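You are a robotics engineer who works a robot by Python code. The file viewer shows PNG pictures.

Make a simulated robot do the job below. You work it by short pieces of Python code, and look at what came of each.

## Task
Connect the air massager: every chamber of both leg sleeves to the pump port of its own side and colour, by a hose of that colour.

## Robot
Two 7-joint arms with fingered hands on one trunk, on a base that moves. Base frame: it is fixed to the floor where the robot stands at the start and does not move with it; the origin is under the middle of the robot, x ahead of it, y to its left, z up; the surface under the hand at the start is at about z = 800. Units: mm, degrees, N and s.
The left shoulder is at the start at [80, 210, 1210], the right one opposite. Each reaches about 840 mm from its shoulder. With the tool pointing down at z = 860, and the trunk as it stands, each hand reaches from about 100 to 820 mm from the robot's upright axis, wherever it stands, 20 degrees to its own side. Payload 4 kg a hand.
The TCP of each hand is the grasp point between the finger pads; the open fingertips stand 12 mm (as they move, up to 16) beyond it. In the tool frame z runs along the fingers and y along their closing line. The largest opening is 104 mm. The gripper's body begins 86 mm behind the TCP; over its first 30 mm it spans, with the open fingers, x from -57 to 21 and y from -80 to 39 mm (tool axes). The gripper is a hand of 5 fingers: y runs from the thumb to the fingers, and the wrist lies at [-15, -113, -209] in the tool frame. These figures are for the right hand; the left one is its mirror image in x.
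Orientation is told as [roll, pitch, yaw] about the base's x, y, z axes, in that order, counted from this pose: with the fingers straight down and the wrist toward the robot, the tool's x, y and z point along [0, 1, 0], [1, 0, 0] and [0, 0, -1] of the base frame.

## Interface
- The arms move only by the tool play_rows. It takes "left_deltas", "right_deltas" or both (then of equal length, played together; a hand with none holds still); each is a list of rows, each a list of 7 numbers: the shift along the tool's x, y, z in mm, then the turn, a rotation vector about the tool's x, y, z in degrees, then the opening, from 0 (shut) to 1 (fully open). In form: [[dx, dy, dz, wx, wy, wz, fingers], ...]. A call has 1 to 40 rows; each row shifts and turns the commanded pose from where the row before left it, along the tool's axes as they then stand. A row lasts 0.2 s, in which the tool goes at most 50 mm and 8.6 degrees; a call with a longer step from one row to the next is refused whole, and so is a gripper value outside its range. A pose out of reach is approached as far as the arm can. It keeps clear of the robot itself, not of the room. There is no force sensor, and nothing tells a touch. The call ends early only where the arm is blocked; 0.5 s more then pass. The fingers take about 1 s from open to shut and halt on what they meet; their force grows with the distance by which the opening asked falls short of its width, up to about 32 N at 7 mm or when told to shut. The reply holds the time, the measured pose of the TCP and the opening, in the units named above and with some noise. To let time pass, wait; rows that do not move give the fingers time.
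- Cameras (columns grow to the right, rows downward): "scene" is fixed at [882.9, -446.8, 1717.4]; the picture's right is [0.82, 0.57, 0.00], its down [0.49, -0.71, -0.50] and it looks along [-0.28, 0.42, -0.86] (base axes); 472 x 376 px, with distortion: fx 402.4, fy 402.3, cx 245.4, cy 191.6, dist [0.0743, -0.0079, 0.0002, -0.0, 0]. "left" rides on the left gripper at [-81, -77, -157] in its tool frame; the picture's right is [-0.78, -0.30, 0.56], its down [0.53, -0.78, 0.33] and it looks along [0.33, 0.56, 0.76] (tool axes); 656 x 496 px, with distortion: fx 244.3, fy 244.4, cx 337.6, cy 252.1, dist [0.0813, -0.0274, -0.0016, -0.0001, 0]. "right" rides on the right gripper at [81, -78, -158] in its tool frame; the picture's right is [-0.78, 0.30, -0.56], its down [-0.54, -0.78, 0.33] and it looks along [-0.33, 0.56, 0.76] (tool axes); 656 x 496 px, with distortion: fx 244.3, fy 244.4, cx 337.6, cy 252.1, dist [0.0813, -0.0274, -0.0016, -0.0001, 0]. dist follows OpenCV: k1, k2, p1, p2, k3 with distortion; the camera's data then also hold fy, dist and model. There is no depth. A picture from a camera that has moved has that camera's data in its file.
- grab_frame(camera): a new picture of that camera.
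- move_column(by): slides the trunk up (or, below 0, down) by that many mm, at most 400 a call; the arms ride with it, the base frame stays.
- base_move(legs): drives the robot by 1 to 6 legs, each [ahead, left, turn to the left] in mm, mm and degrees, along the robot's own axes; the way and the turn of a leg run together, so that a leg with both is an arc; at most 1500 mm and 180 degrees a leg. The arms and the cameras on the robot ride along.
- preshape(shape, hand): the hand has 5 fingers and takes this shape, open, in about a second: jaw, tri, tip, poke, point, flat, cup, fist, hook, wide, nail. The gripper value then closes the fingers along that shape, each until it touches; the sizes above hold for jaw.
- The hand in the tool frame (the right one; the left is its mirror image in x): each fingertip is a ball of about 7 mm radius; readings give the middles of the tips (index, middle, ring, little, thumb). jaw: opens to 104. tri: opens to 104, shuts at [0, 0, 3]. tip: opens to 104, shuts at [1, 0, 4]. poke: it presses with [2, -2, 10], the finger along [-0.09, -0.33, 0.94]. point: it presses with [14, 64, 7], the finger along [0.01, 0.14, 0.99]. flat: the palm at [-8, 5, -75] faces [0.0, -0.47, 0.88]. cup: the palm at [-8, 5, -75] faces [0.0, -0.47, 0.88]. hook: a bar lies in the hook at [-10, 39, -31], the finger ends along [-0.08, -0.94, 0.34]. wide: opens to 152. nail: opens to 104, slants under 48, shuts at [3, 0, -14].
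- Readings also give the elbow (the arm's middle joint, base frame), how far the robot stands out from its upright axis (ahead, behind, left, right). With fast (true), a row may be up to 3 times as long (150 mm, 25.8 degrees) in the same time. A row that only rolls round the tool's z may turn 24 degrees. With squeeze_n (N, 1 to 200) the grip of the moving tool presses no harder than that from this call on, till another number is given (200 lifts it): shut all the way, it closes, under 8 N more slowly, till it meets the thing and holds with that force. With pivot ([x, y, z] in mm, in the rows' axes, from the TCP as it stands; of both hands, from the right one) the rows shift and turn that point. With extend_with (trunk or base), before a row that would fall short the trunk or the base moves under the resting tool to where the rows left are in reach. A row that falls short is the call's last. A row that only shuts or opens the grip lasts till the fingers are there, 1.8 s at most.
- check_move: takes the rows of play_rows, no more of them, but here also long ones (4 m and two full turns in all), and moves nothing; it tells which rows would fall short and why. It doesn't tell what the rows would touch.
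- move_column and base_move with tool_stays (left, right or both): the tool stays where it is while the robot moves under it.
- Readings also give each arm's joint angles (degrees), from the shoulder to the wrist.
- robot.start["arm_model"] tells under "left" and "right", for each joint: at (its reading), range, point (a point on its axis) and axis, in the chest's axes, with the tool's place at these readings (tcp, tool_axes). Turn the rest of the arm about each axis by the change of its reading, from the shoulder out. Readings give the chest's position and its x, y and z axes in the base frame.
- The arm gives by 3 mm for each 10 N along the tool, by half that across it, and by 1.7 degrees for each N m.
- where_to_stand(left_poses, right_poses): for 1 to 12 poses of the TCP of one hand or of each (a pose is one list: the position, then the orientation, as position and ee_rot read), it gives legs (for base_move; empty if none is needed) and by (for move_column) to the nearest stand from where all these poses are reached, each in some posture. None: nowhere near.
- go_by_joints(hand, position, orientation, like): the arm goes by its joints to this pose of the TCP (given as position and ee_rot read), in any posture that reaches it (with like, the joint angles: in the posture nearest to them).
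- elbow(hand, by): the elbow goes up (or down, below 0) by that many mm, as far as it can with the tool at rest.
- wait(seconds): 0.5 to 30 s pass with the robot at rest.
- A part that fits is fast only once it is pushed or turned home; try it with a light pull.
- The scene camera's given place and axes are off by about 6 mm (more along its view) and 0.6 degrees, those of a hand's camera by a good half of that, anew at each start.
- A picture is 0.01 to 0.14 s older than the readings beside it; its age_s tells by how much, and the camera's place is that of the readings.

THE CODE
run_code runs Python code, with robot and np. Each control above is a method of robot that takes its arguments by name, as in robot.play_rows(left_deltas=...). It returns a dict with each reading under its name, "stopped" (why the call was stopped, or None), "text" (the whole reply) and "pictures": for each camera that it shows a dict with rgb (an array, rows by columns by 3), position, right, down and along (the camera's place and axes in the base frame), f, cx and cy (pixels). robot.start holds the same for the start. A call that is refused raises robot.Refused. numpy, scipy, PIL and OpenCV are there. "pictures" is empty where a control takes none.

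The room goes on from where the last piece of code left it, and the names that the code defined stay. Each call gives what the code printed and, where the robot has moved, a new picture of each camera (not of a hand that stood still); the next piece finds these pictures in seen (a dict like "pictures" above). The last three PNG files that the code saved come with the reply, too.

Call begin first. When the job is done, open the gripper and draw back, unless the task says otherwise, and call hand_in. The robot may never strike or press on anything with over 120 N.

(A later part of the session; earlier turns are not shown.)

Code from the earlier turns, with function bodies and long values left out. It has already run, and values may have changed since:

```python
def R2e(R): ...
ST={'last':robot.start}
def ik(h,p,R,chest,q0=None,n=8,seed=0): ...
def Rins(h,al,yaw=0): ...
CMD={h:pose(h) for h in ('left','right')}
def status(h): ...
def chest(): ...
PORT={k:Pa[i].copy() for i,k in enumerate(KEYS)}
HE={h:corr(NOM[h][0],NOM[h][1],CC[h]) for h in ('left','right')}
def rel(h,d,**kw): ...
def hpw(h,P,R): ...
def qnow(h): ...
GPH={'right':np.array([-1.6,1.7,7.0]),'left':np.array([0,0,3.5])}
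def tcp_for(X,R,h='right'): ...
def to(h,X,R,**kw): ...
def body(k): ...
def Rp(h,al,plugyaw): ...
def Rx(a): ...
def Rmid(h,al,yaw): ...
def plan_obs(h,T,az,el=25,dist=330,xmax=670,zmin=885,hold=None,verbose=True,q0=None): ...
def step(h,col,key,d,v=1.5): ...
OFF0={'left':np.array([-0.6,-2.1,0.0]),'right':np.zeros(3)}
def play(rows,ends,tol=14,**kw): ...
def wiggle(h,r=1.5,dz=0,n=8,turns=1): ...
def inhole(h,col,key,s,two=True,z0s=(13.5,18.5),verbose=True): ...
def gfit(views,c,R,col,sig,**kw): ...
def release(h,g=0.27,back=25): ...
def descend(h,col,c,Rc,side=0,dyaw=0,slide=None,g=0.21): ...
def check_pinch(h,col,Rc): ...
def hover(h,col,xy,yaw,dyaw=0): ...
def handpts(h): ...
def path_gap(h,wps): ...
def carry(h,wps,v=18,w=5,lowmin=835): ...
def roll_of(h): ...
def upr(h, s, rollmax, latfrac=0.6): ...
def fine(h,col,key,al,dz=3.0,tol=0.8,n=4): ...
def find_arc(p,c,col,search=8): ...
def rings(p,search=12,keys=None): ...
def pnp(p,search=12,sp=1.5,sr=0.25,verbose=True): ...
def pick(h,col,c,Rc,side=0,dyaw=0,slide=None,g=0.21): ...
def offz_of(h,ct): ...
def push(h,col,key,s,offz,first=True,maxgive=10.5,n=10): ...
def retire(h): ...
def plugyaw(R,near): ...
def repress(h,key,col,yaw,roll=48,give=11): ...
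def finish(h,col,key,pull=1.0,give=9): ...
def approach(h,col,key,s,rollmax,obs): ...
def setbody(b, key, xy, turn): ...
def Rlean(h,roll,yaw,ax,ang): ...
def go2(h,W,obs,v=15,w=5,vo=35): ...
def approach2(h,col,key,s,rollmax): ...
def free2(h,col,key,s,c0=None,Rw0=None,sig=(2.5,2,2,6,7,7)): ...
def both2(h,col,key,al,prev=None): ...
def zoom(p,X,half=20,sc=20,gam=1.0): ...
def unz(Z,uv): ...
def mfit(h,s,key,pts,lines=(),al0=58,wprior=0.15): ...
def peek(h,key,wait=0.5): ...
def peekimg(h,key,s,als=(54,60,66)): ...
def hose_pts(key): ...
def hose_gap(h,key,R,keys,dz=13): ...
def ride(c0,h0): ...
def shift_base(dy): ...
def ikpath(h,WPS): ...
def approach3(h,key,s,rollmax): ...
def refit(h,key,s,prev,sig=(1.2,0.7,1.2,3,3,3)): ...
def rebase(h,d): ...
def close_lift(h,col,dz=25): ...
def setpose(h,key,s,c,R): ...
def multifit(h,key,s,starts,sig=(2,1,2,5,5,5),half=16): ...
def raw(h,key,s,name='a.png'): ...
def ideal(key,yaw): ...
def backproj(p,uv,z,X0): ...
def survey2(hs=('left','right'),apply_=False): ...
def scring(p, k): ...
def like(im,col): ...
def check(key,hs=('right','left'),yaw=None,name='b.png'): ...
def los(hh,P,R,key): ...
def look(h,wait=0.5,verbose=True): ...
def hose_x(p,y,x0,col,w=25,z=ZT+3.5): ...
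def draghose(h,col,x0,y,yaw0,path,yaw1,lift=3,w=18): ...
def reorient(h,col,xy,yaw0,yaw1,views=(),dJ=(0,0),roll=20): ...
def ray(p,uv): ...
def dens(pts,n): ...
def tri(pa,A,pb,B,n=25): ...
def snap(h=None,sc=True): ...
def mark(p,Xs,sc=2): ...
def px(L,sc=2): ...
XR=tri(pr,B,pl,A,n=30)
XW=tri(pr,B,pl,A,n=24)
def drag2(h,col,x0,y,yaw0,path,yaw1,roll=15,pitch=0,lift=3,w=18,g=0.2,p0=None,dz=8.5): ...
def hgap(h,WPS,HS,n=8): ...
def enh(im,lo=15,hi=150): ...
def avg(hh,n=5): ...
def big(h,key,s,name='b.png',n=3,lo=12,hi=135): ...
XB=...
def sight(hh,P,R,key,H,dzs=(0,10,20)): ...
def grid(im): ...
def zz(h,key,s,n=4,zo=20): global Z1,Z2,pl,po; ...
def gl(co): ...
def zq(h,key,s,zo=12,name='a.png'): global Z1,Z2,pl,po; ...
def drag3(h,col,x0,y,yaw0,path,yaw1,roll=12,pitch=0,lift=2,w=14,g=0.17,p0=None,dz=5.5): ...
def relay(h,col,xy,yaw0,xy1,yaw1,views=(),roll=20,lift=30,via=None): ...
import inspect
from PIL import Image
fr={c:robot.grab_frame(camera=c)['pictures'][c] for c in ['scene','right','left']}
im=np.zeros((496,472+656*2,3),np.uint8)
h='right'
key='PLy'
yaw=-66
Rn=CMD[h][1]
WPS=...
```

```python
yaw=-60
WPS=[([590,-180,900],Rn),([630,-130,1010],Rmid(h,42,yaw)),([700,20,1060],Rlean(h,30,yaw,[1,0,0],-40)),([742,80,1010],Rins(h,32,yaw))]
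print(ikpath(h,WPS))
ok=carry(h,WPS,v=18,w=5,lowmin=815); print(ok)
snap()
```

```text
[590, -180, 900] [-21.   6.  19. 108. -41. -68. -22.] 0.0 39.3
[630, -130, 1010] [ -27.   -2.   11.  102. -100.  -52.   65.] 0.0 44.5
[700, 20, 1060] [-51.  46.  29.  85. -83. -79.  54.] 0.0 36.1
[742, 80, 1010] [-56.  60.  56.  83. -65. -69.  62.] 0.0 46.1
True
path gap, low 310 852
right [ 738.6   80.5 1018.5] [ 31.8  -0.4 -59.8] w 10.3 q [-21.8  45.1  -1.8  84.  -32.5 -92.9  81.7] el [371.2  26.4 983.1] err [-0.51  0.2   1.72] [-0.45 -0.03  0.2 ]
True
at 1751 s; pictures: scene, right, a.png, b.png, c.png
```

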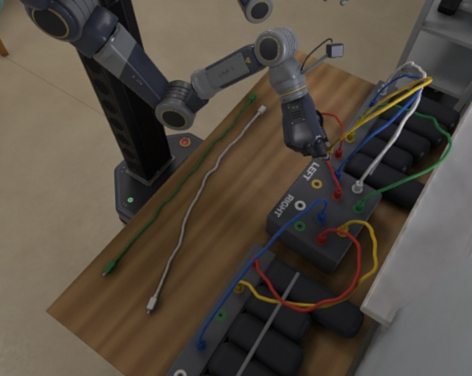

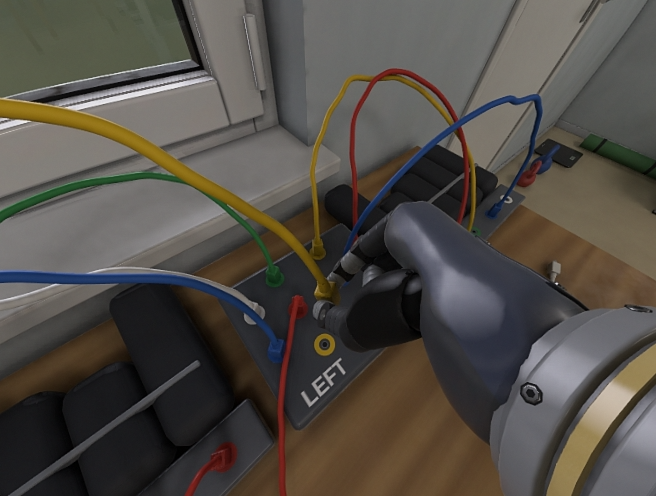

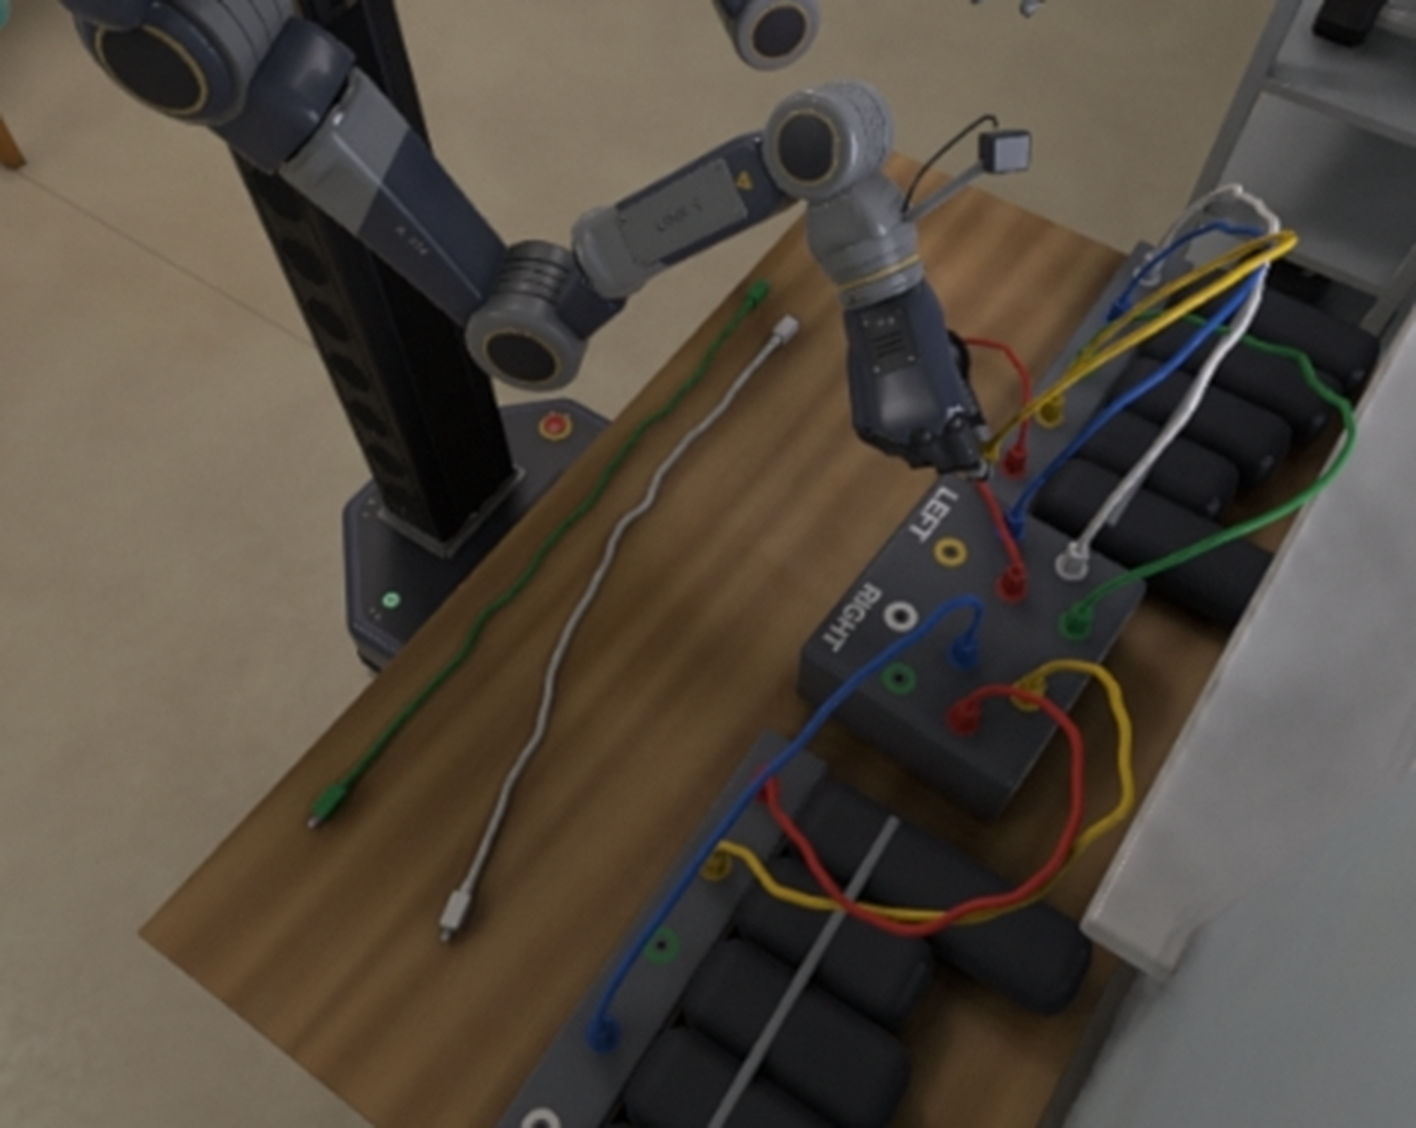

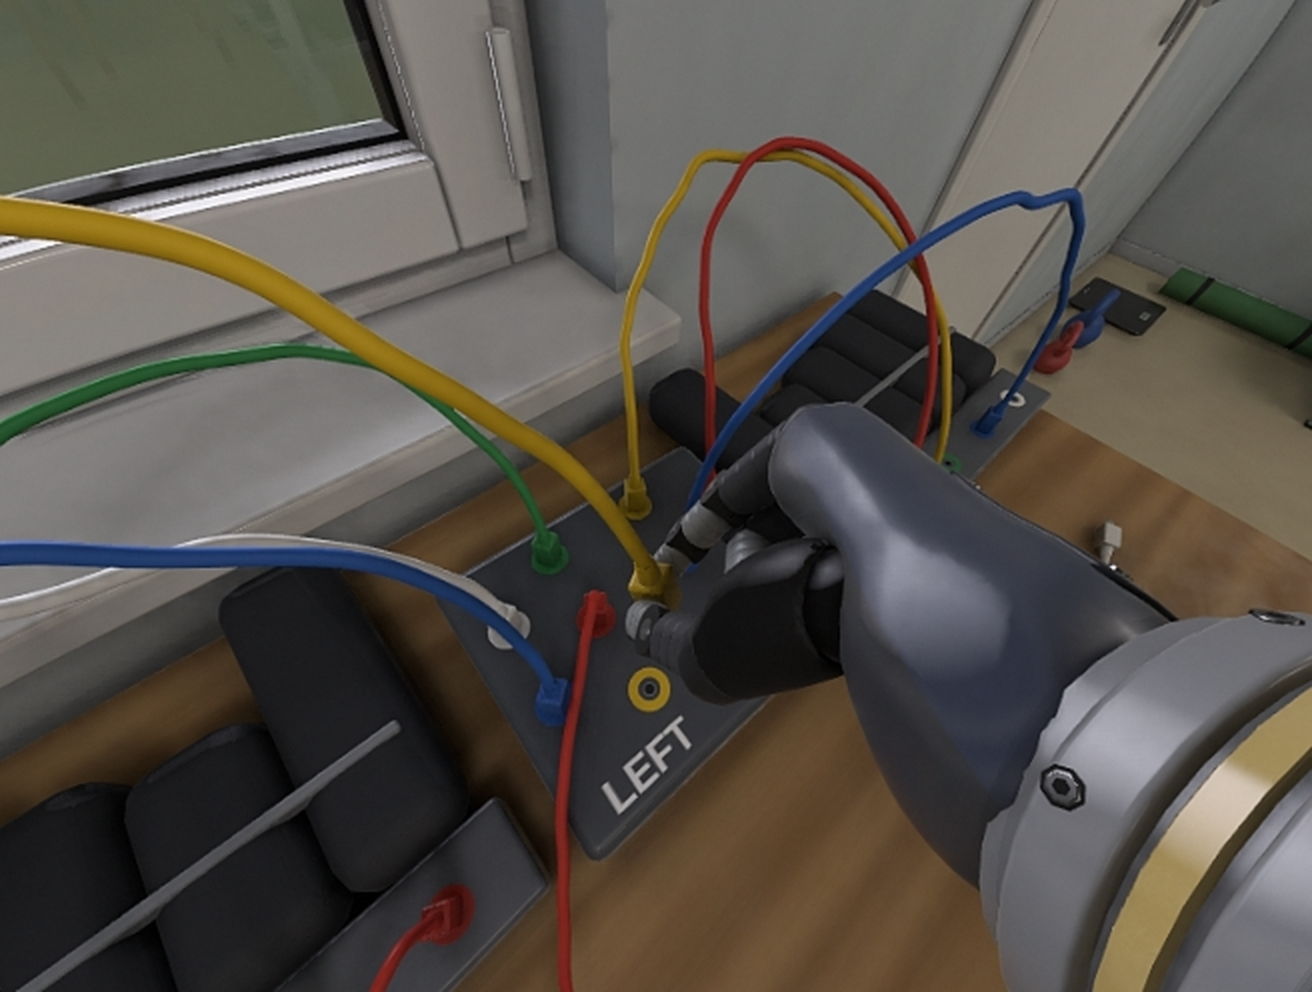

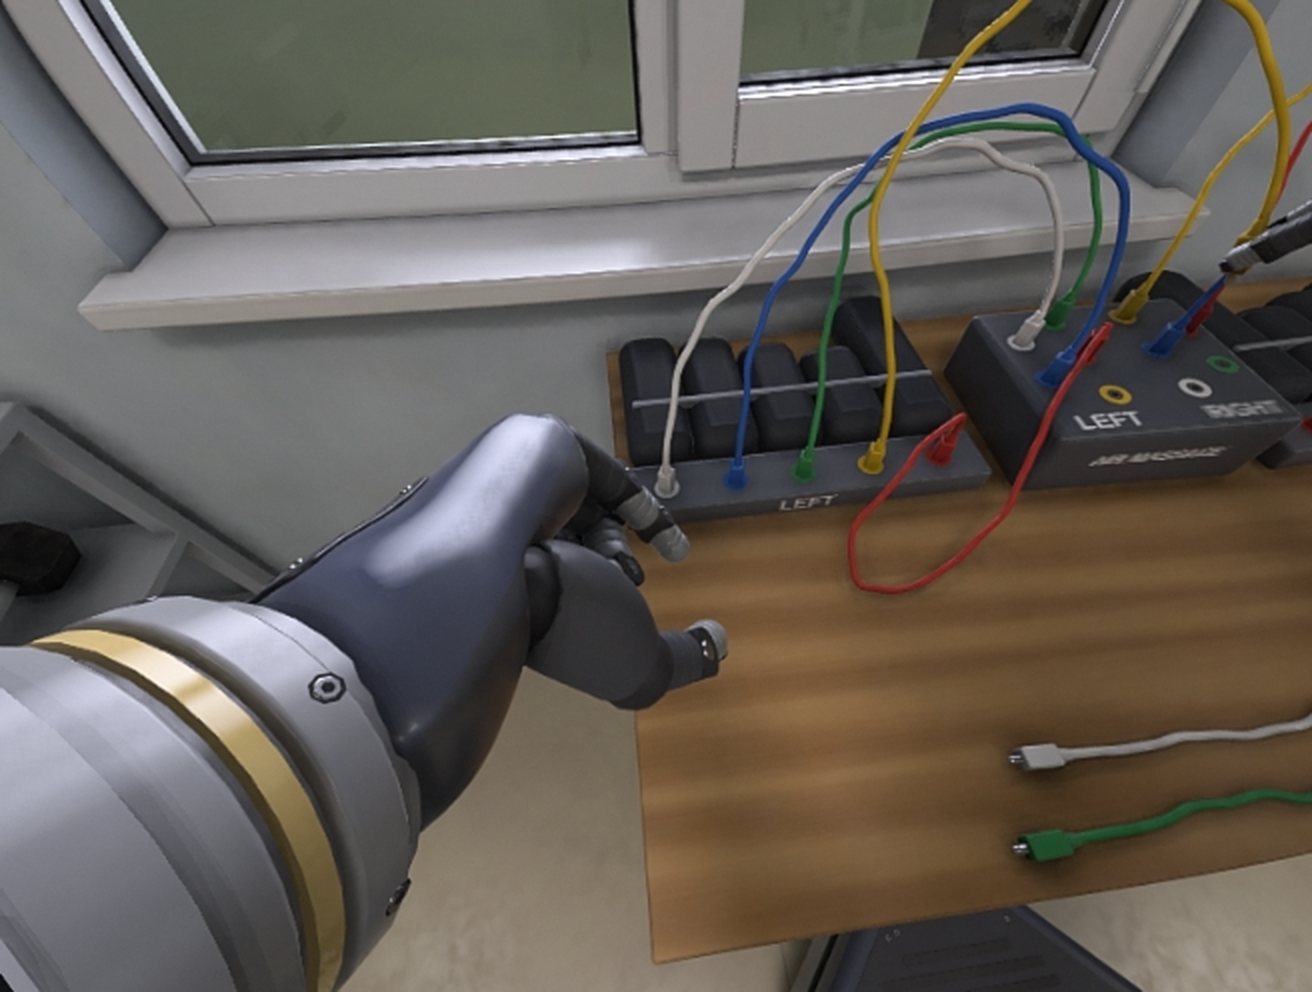

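```python
Rh=Rins(h,42,yaw); Ph=tcp_for(PORT[key]+[-2,0,45],Rh,h)
cands=[]
for az in (112,120,128,136):
  for q0 in ([23,5,-8,107,46,-60,10],[18,34,-53,85,77,-49,-105]):
    Po,Ro=plan_obs('left',PORT[key]+[0,0,15],az,17,330,660,925,hold=(Ph,Rh),q0=q0)
    Y,r=hpw('left',Po,Ro)
    print('    sight',sight('left',Po,Ro,key,XR),'XR gap',round(float((np.linalg.norm(Y[:,None]-dens(XR,80)[None],axis=2)-r[:,None]).min()-3)))
    cands.append((Po,Ro))
```

```text
obs left [636. 358. 935.] [-43.   1.  24.] q [ 23.  13.  -8. 107.  29. -73.  29.] cost 16.4 dist 411 az 124 el 32 gap 193 low 923
    sight [35.2, 35.2, 35.3] XR gap 20
obs left [634. 192. 944.] [  60.   31. -156.] q [  36.   49.  -61.   83.   86.  -80. -161.] cost 1.0 dist 338 az 112 el 17 gap 59 low 925
    sight [23.6, 26.9, 29.3] XR gap 78
obs left [624. 269. 941.] [-56. -19.  -1.] q [ 22.   9.  -8.  95.  69. -64. -13.] cost 10.3 dist 405 az 131 el 25 gap 154 low 922
    sight [39.4, 38.4, 37.2] XR gap 7
obs left [627. 183. 947.] [  67.   49. -148.] q [  44.   43.  -72.   98.   69.  -67. -161.] cost 1.1 dist 342 az 118 el 18 gap 59 low 924
    sight [29.6, 31.8, 32.9] XR gap 86
obs left [629. 250. 943.] [-60. -27.   6.] q [ 20.   2. -10.  96.  76. -50. -23.] cost 6.0 dist 391 az 136 el 22 gap 139 low 923
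    sight [42.4, 40.3, 38.2] XR gap 7
obs left [611. 184. 948.] [  65.   55. -147.] q [  48.   46.  -82.  105.   61.  -61. -151.] cost 2.1 dist 355 az 123 el 19 gap 59 low 923
    sight [34.1, 35.0, 35.1] XR gap 91
obs left [632. 232. 942.] [-58. -28.   9.] q [ 18.  -0. -13.  98.  72. -41. -22.] cost 3.4 dist 374 az 140 el 23 gap 124 low 924
    sight [44.2, 41.4, 38.6] XR gap 12
obs left [596. 180. 950.] [  51.   70. -159.] q [  46.   52.  -92.  113.   41.  -62. -137.] cost 4.5 dist 366 az 130 el 23 gap 59 low 921
    sight [38.8, 38.0, 37.0] XR gap 97
at 1751 s; pictures: none, as the robot has not moved
```

```python
Po,Ro=plan_obs('left',PORT[key]+[0,0,15],134,17,330,660,938,hold=(Ph,Rh),q0=[23,5,-8,107,46,-60,10])
Y,r=hpw('left',Po,Ro); print('XR gap',round(float((np.linalg.norm(Y[:,None]-dens(XR,80)[None],axis=2)-r[:,None]).min()-3)))
print(path_gap('left',[(Po,Ro)]))
Pm=Po+[-40,40,50]
ok=go2(h,[(Ph,Rh)],[(Pm,Ro),(Po,Ro)]); print(ok); status('left'); status(h)
s=peek(h,key); s=multifit(h,key,s,[(42,0),(52,0),(34,0)],sig=(1.5,.8,1.5,4,4,4)); big(h,key,s)
```

```text
obs left [632. 238. 955.] [-58. -28.   8.] q [ 18.   1. -12. 100.  71. -43. -20.] cost 5.0 dist 383 az 139 el 24 gap 122 low 937
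XR gap 20
(156, 937)
True
left [633.5 236.2 953.6] [-57.8 -28.6   7.9] w 29.9 q [ 24.6   1.1 -19.4 100.1  70.8 -43.  -20. ] el [175.1 371.6 910.4] err [ 1.87 -2.04 -1.37] [ 0.34 -0.2  -0.05]
right [733.1  84.2 932.4] [ 41.8  -0.2 -59.8] w 10.2 q [-22.   28.2  -1.6  86.3 -33.8 -72.7  95.9] el [301.8  -4.3 938.1] err [-0.68  1.82  0.54] [-0.27  0.07  0.2 ]
pinch-port [-0.9   1.04 41.63] give [ 0.54  0.51 -5.3 ] index [1.0, 12.1, 3.6] thumb [-0.9, -12.2, 3.1] e [ 41.85  -0.85 -60.07]
free fit: centre [-1.35  1.49 43.1 ] axis [-0.   -0.03 -1.  ] tip [-1.44  0.88 20.41] in hand [-0.74  1.11  5.79] [42.82  0.38] (0.36, 0.0)
free fit: centre [-0.3   1.62 42.68] axis [-0.08 -0.05 -0.99] tip [-2.23  0.38 20.09] in hand [-0.3   1.51  6.76] [47.63 -0.56] (0.35, 0.0)
free fit: centre [-1.19  1.55 43.21] axis [ 0.08 -0.02 -1.  ] tip [ 0.68  1.04 20.59] in hand [-0.53  1.14  5.82] [38.4   2.62] (0.35, 0.0)
best tip [-1.44  0.88 20.41] al 42.818412817769385 [0.365, 0.361, 0.36]
at 1755 s; pictures: scene, right, left, a.png, b.png
```

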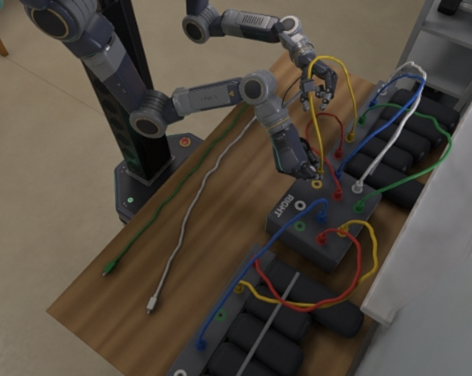

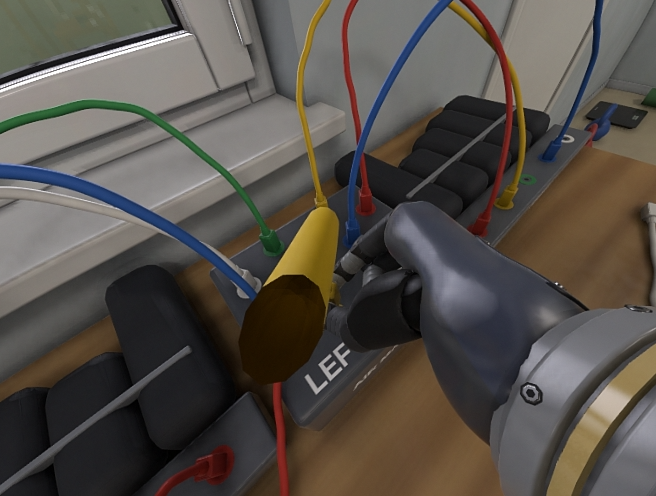

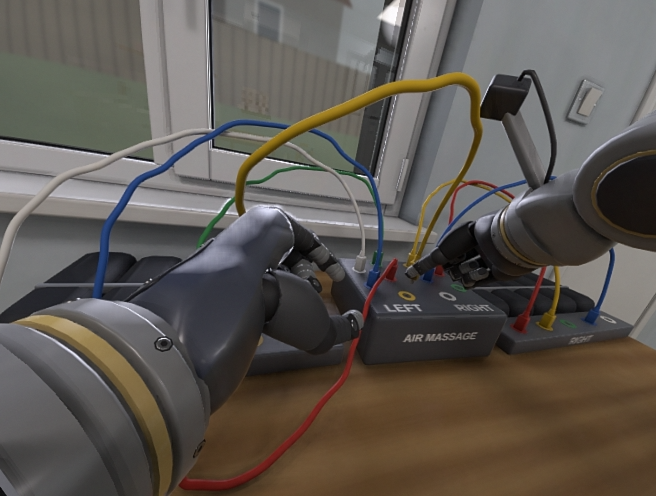

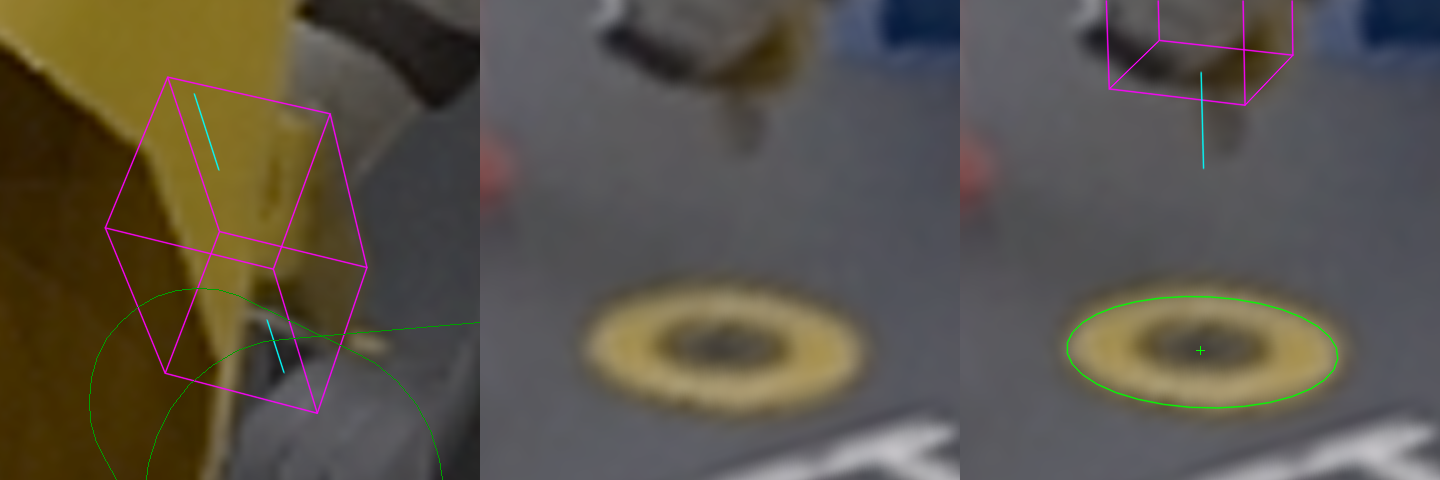

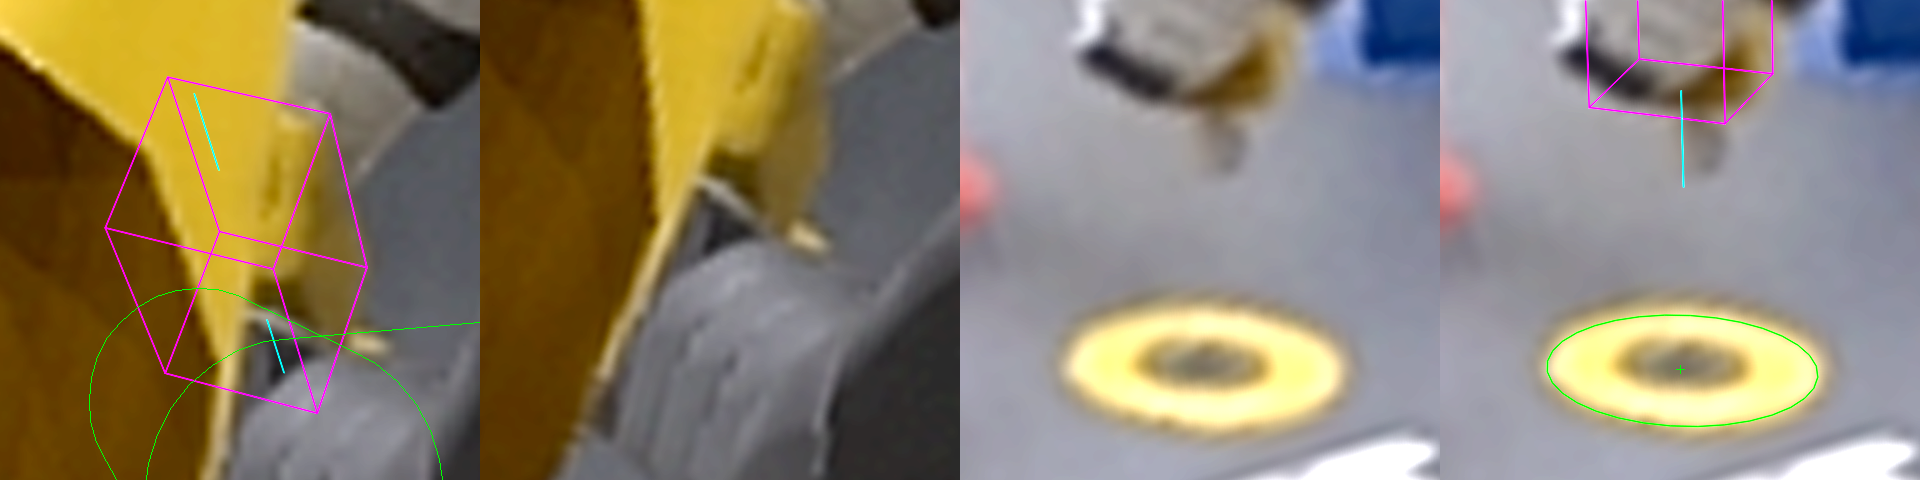

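```python
for yw in (-80,-70,-60,-50,-40,-30):
    for rl in (35,42,50,58):
        R=Rins(h,rl,yw); P=tcp_for(PORT[key]+[0,0,45],R,h); print(yw,rl,(P+R@HE[h][0]).round(),end='  ')
    print()
pl_=s['p']; po_=s['po']
print(pl_['position'],po_['position'])
psc=robot.grab_frame(camera='scene')['pictures']['scene']
A=[(412,264),(425,243),(441,212),(458,182),(474,152),(477,120),(474,92),(457,80),(420,82),(380,92),(330,113),(285,133),(250,163),(240,195)]
im=np.array(Image.fromarray(psc['rgb'][30:230,240:440]).resize((1000,1000),Image.LANCZOS))
Image.fromarray(im).save('a.png')
```

```text
-80 35 [ 698.  153. 1101.]  -80 42 [ 677.  150. 1096.]  -80 50 [ 654.  146. 1088.]  -80 58 [ 632.  142. 1076.]  
-70 35 [ 686.  145. 1101.]  -70 42 [ 666.  138. 1096.]  -70 50 [ 644.  130. 1088.]  -70 58 [ 624.  122. 1076.]  
-60 35 [ 676.  135. 1101.]  -60 42 [ 658.  124. 1096.]  -60 50 [ 638.  113. 1088.]  -60 58 [ 619.  102. 1076.]  
-50 35 [ 668.  123. 1101.]  -50 42 [ 652.  109. 1096.]  -50 50 [ 634.   94. 1088.]  -50 58 [ 617.   80. 1076.]  
-40 35 [ 662.  110. 1101.]  -40 42 [ 648.   94. 1096.]  -40 50 [ 633.   76. 1088.]  -40 58 [ 619.   59. 1076.]  
-30 35 [ 658.   96. 1101.]  -30 42 [ 648.   78. 1096.]  -30 50 [ 636.   58. 1088.]  -30 58 [ 625.   39. 1076.]  
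[ 656.01  127.79 1091.81] [ 475.04  310.81 1049.28]
at 1755 s; pictures: a.png
```

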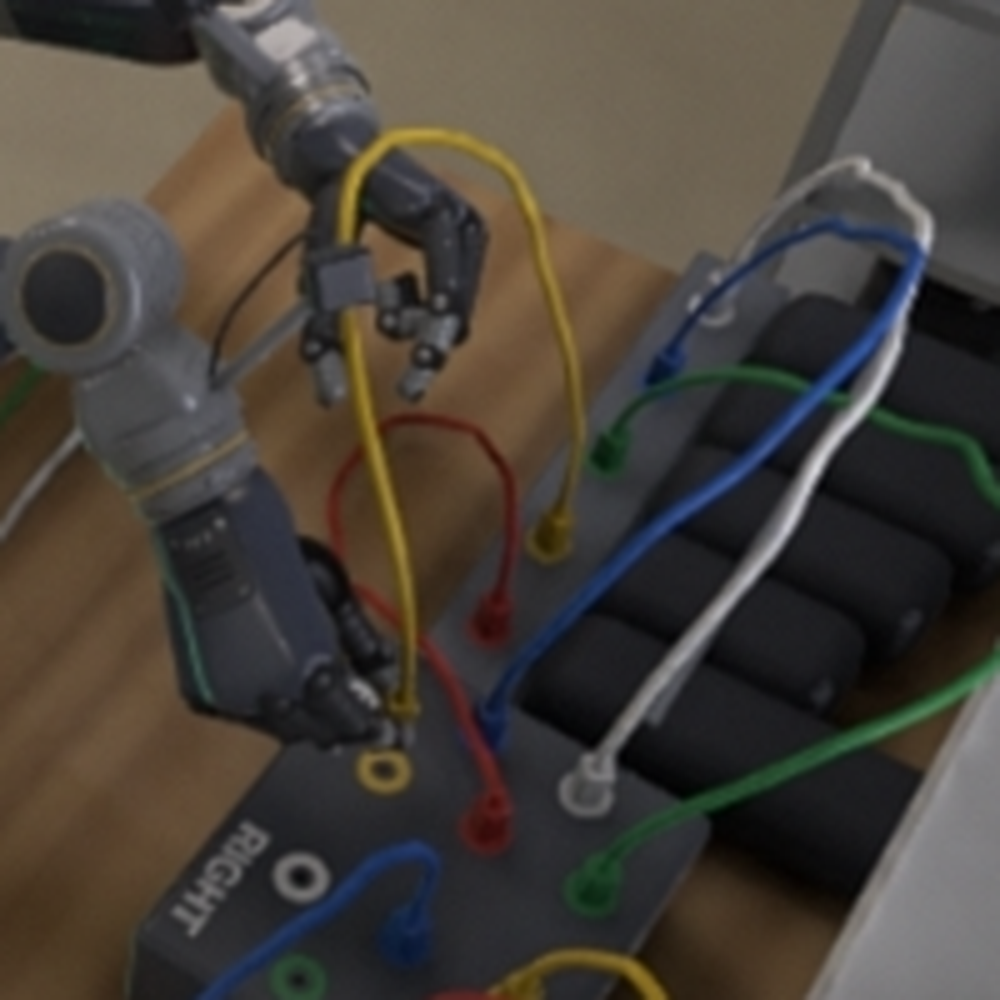

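```python
yaw=-34; Rh=Rins(h,43,yaw)
print(hgap(h,[(PORT[key]+[0,0,13],Rh)],[XB,XR]))
to(h,PORT[key]+[0,0,40],Rh,v=10,w=4); status(h)
s=peek(h,key); s=multifit(h,key,s,[(42,0),(52,0),(34,0)],sig=(1.5,.8,1.5,4,4,4)); big(h,key,s)
```

```text
[[41. 26.]]
right [734.9  79.2 931.5] [ 43.   -0.4 -33.4] w 7.6 q [ -9.4  24.8   0.   90.3  -1.  -60.4  58. ] el [293.6 -28.6 930.6] err [-0.27 -0.29  1.32] [-0.22 -0.33  0.6 ]
  (dropped SLr 2.2 px)
pinch-port [-0.9  -1.41 42.8 ] give [-0.42 -0.87 -2.52] index [0.7, 12.1, 4.9] thumb [0.3, -11.3, 3.1] e [ 42.96  -0.87 -33.5 ]
free fit: centre [-0.62 -0.97 43.01] axis [ 0.06 -0.04 -1.  ] tip [ 0.81 -1.79 20.38] in hand [-1.08  1.69  7.2 ] [42.7  3.3] (0.37, 0.4)
free fit: centre [-1.9  -1.12 43.69] axis [-0.02 -0.06 -1.  ] tip [-2.28 -2.42 21.03] in hand [-1.22  0.72  6.13] [46.23  0.14] (0.37, 0.0)
free fit: centre [-0.65 -0.95 43.12] axis [ 0.07 -0.02 -1.  ] tip [ 1.   -1.35 20.48] in hand [-1.01  1.66  7.13] [41.51  3.18] (0.36, 0.0)
best tip [-2.28 -2.42 21.03] al 46.22581951662702 [0.381, 0.377, 0.375]
at 1758 s; pictures: scene, right, a.png, b.png
```

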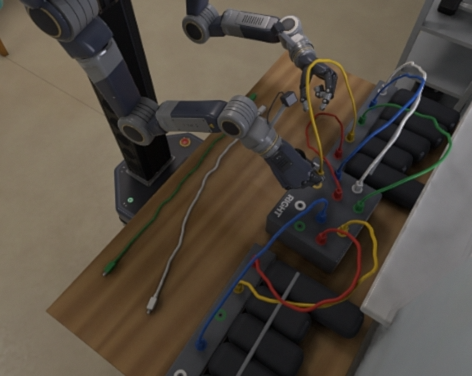

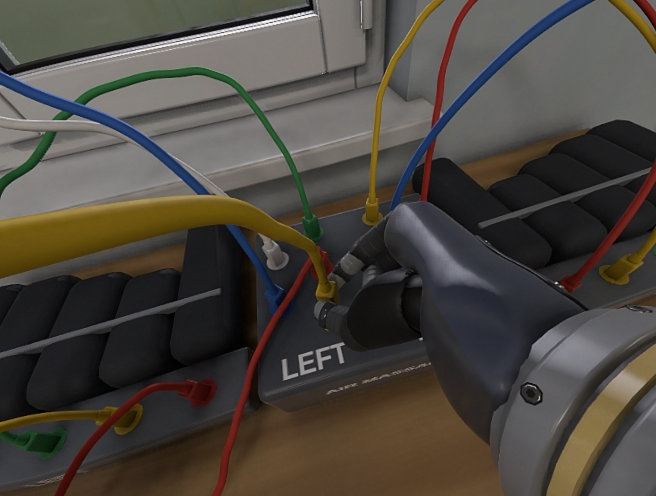

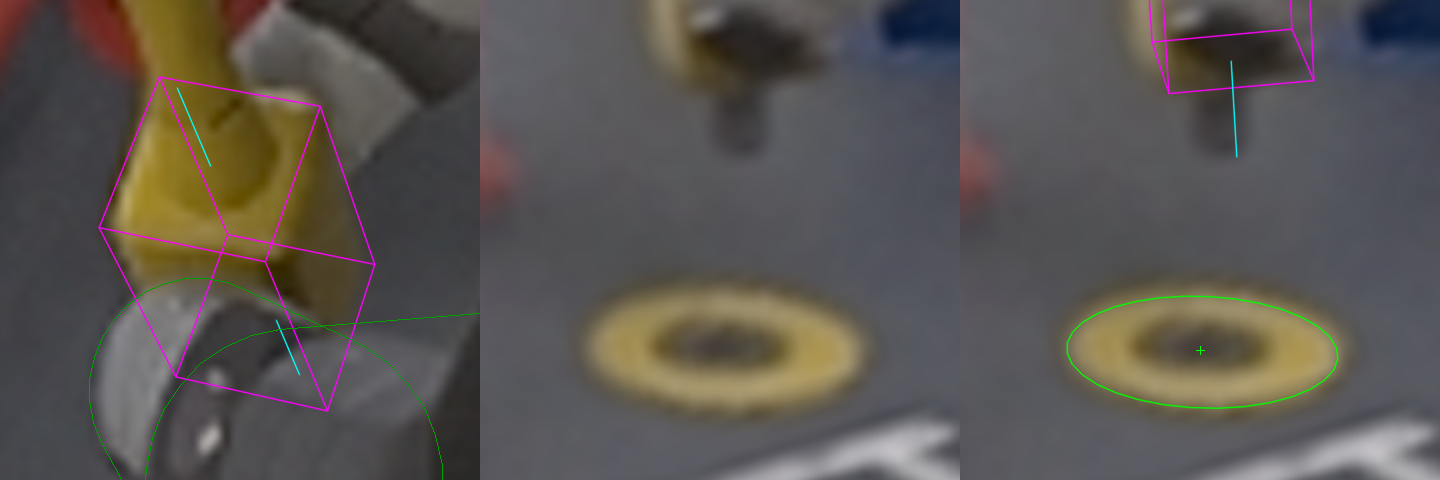

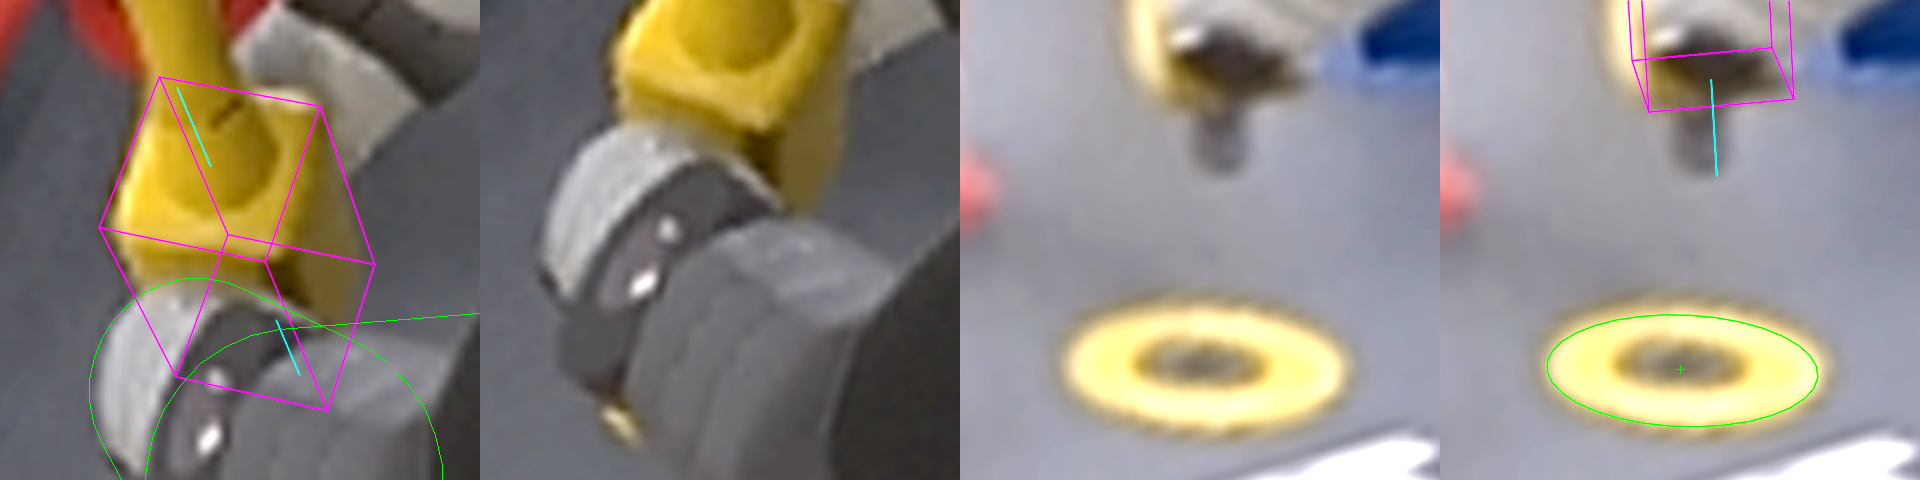

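```python
rel(h,[1.2,1.2,-14],v=8)
s0=s; s=peek(h,key); s=refit(h,key,s,s0); zq(h,key,s,zo=10)
```

```text
(dropped SLr 2.5 px)
pinch-port [ 0.56 -0.38 28.83] give [-0.15 -1.04 -2.49] index [0.7, 12.1, 4.9] thumb [0.3, -11.3, 3.1] e [ 42.88  -0.78 -33.52]
free fit: centre [-0.84 -0.01 29.77] axis [-0.02 -0.04 -1.  ] tip [-1.34 -0.9   7.09] in hand [-1.29  0.34  5.99] [45.46 -0.58] (0.39, 0.0)
at 1760 s; pictures: scene, right, a.png
```

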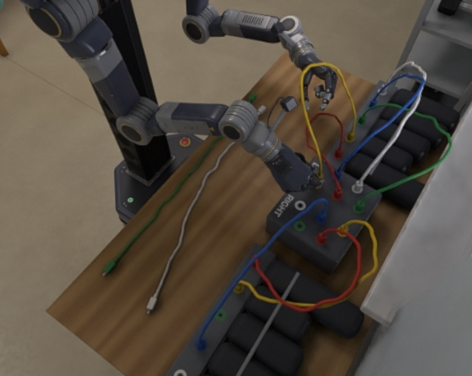

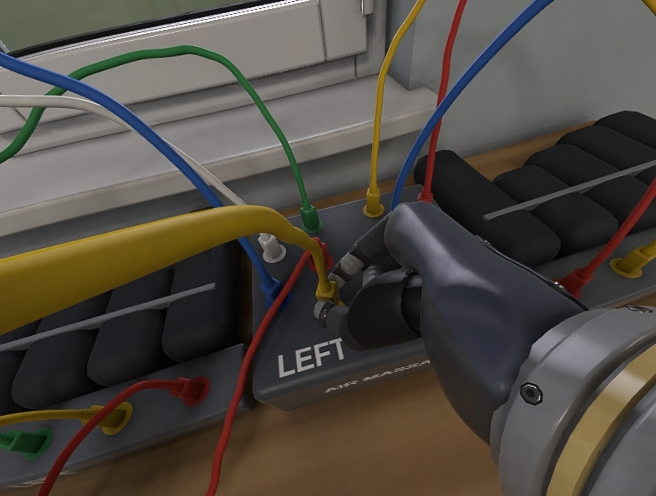

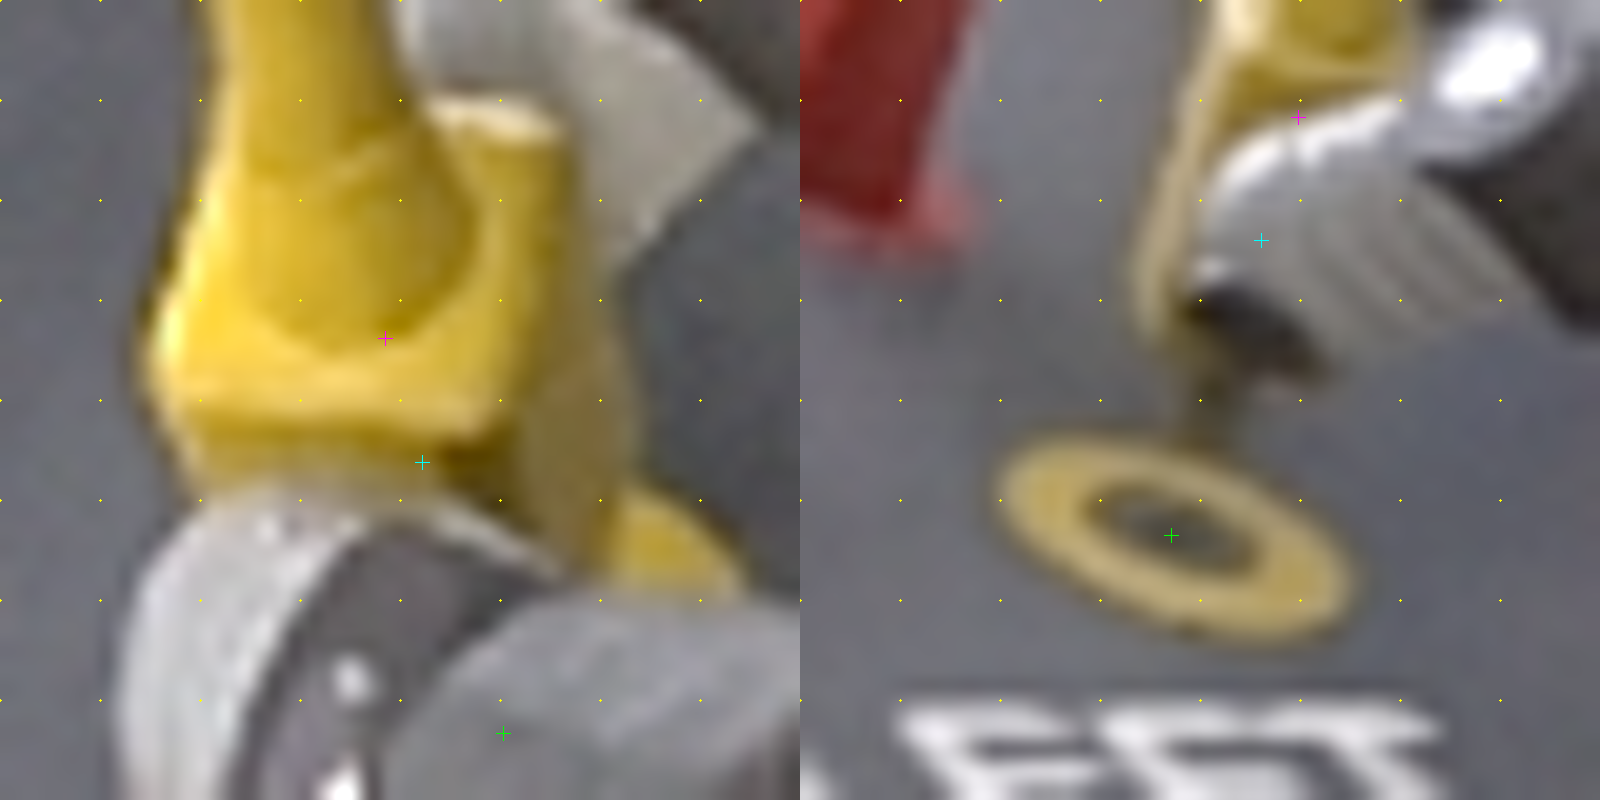

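```python
OFF0[h]=s['P']-CMD[h][0]
rel(h,[0.3,0.4,-10],v=3); s=peek(h,key)
rel(h,[0,0,-4],v=2); s=peek(h,key); zq(h,key,s,zo=10)
```

```text
(dropped SLr 2.6 px)
pinch-port [ 1.12 -0.49 19.6 ] give [ 0.26 -0.52  0.77] index [0.3, 12.7, 4.7] thumb [1.0, -11.0, 2.6] e [ 42.9   -0.75 -33.53]
  (dropped SLr 2.5 px)
pinch-port [ 1.24  0.07 17.54] give [0.35 0.04 2.69] index [0.3, 12.7, 4.7] thumb [1.5, -10.3, 2.7] e [ 43.1   -0.99 -33.54]
at 1763 s; pictures: scene, right, a.png
```

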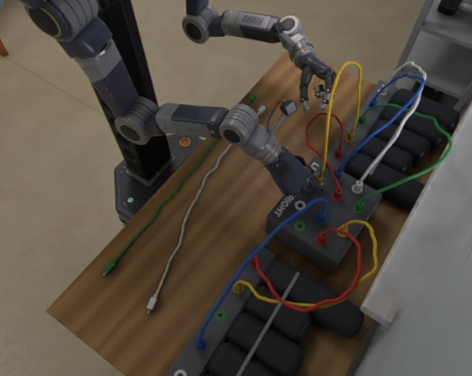

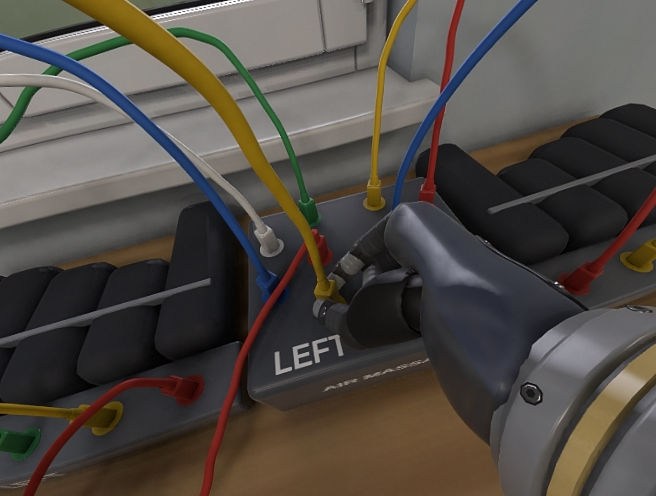

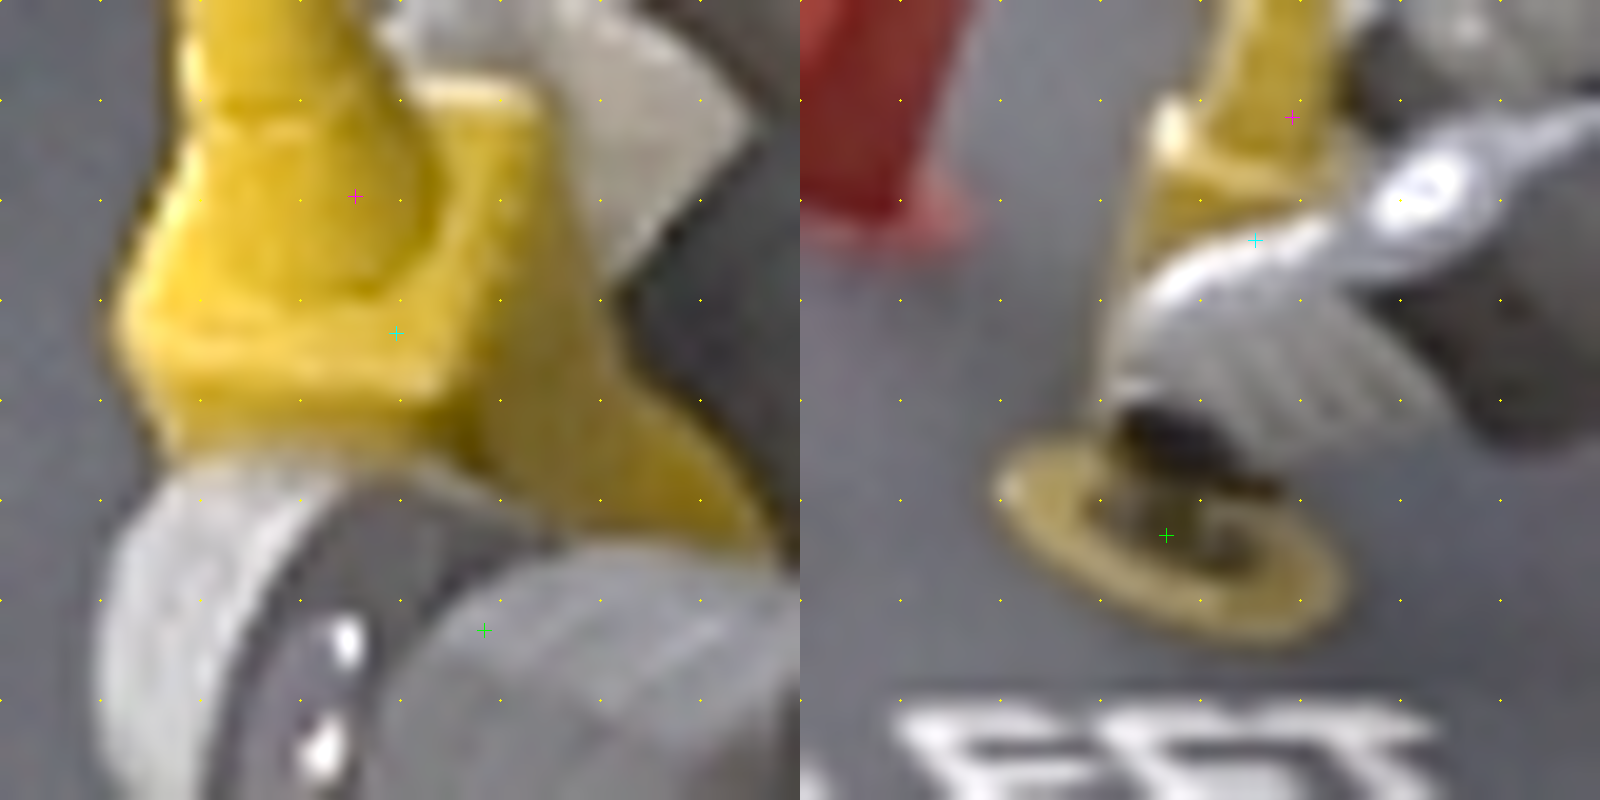

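```python
rel(h,[-1.3,-1.1,-3],v=2); s=peek(h,key)
rel(h,[0,0,-3],v=2); s=peek(h,key); zq(h,key,s,zo=10)
```

```text
(dropped SLr 2.6 px)
pinch-port [-0.09 -0.5  16.62] give [0.29 0.57 4.76] index [0.3, 12.7, 4.7] thumb [1.5, -10.3, 2.7] e [ 43.23  -1.13 -33.62]
  (dropped SLr 2.5 px)
pinch-port [-0.32 -0.33 15.77] give [0.06 0.71 6.89] index [0.8, 11.9, 4.4] thumb [0.2, -11.0, 3.0] e [ 43.4   -1.11 -33.51]
at 1767 s; pictures: scene, a.png
```

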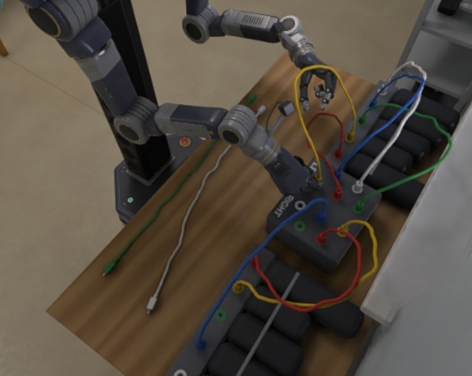

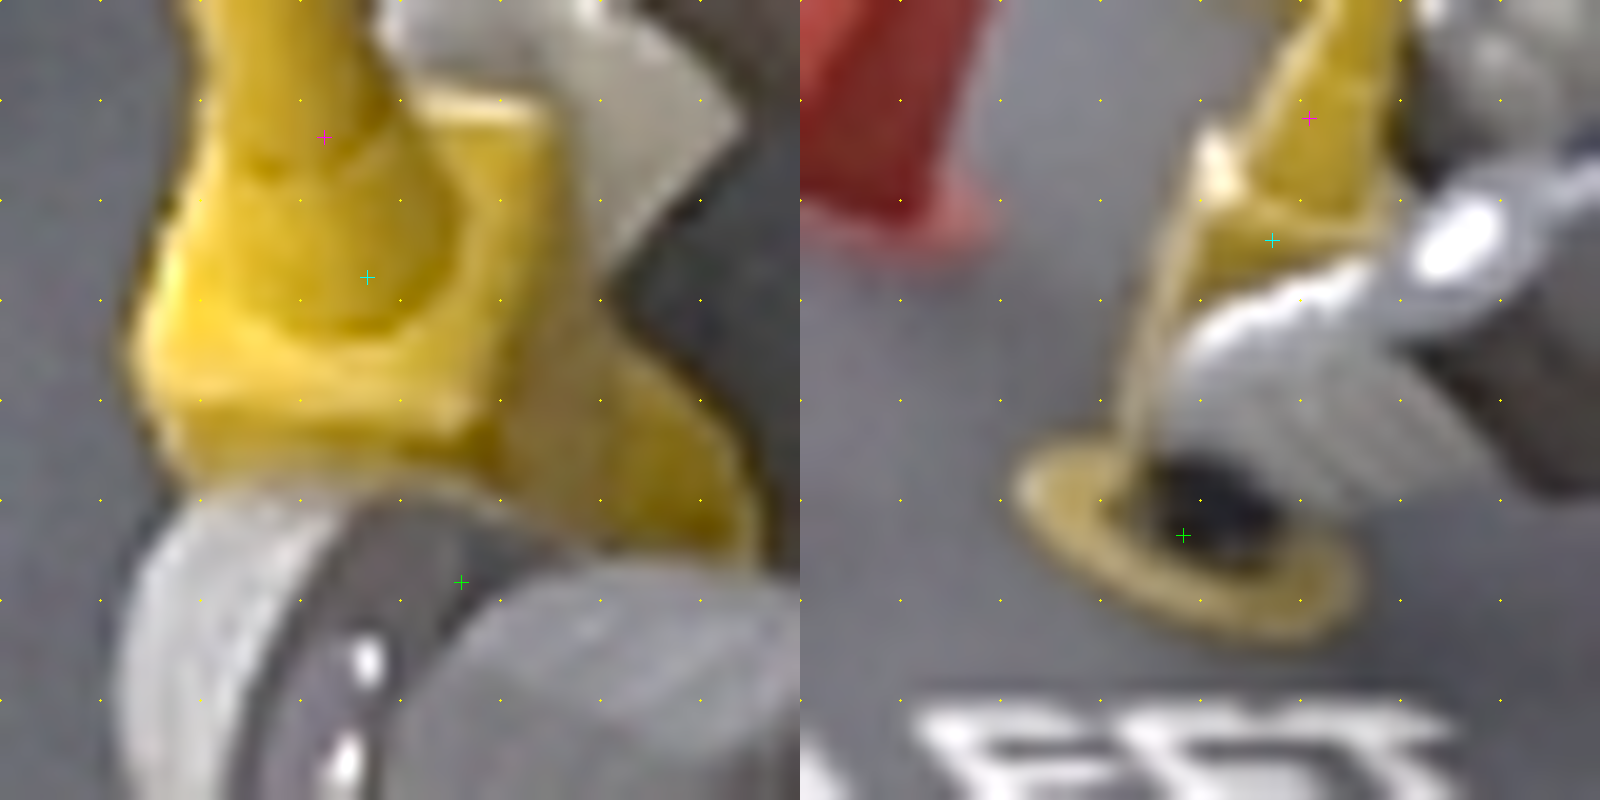

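```python
rel(h,[0.3,0.3,-2.5],v=2); s=peek(h,key)
if (s['P']+s['Rt']@GPH[h]-PORT[key])[2]>13.5:
    rel(h,[0,0,-2],v=2); s=peek(h,key)
zq(h,key,s,zo=10)
```

```text
(dropped SLr 2.6 px)
pinch-port [ 0.3   0.02 14.69] give [0.38 0.77 8.31] index [2.2, 10.1, 3.8] thumb [1.1, -11.4, 2.9] e [ 43.43  -1.13 -33.51]
  (dropped SLr 2.6 px)
pinch-port [ 0.17 -0.37 11.09] give [0.26 0.38 6.72] index [2.2, 10.1, 3.8] thumb [1.1, -11.4, 2.9] e [ 43.32  -1.04 -33.51]
at 1770 s; pictures: scene, right, a.png
```

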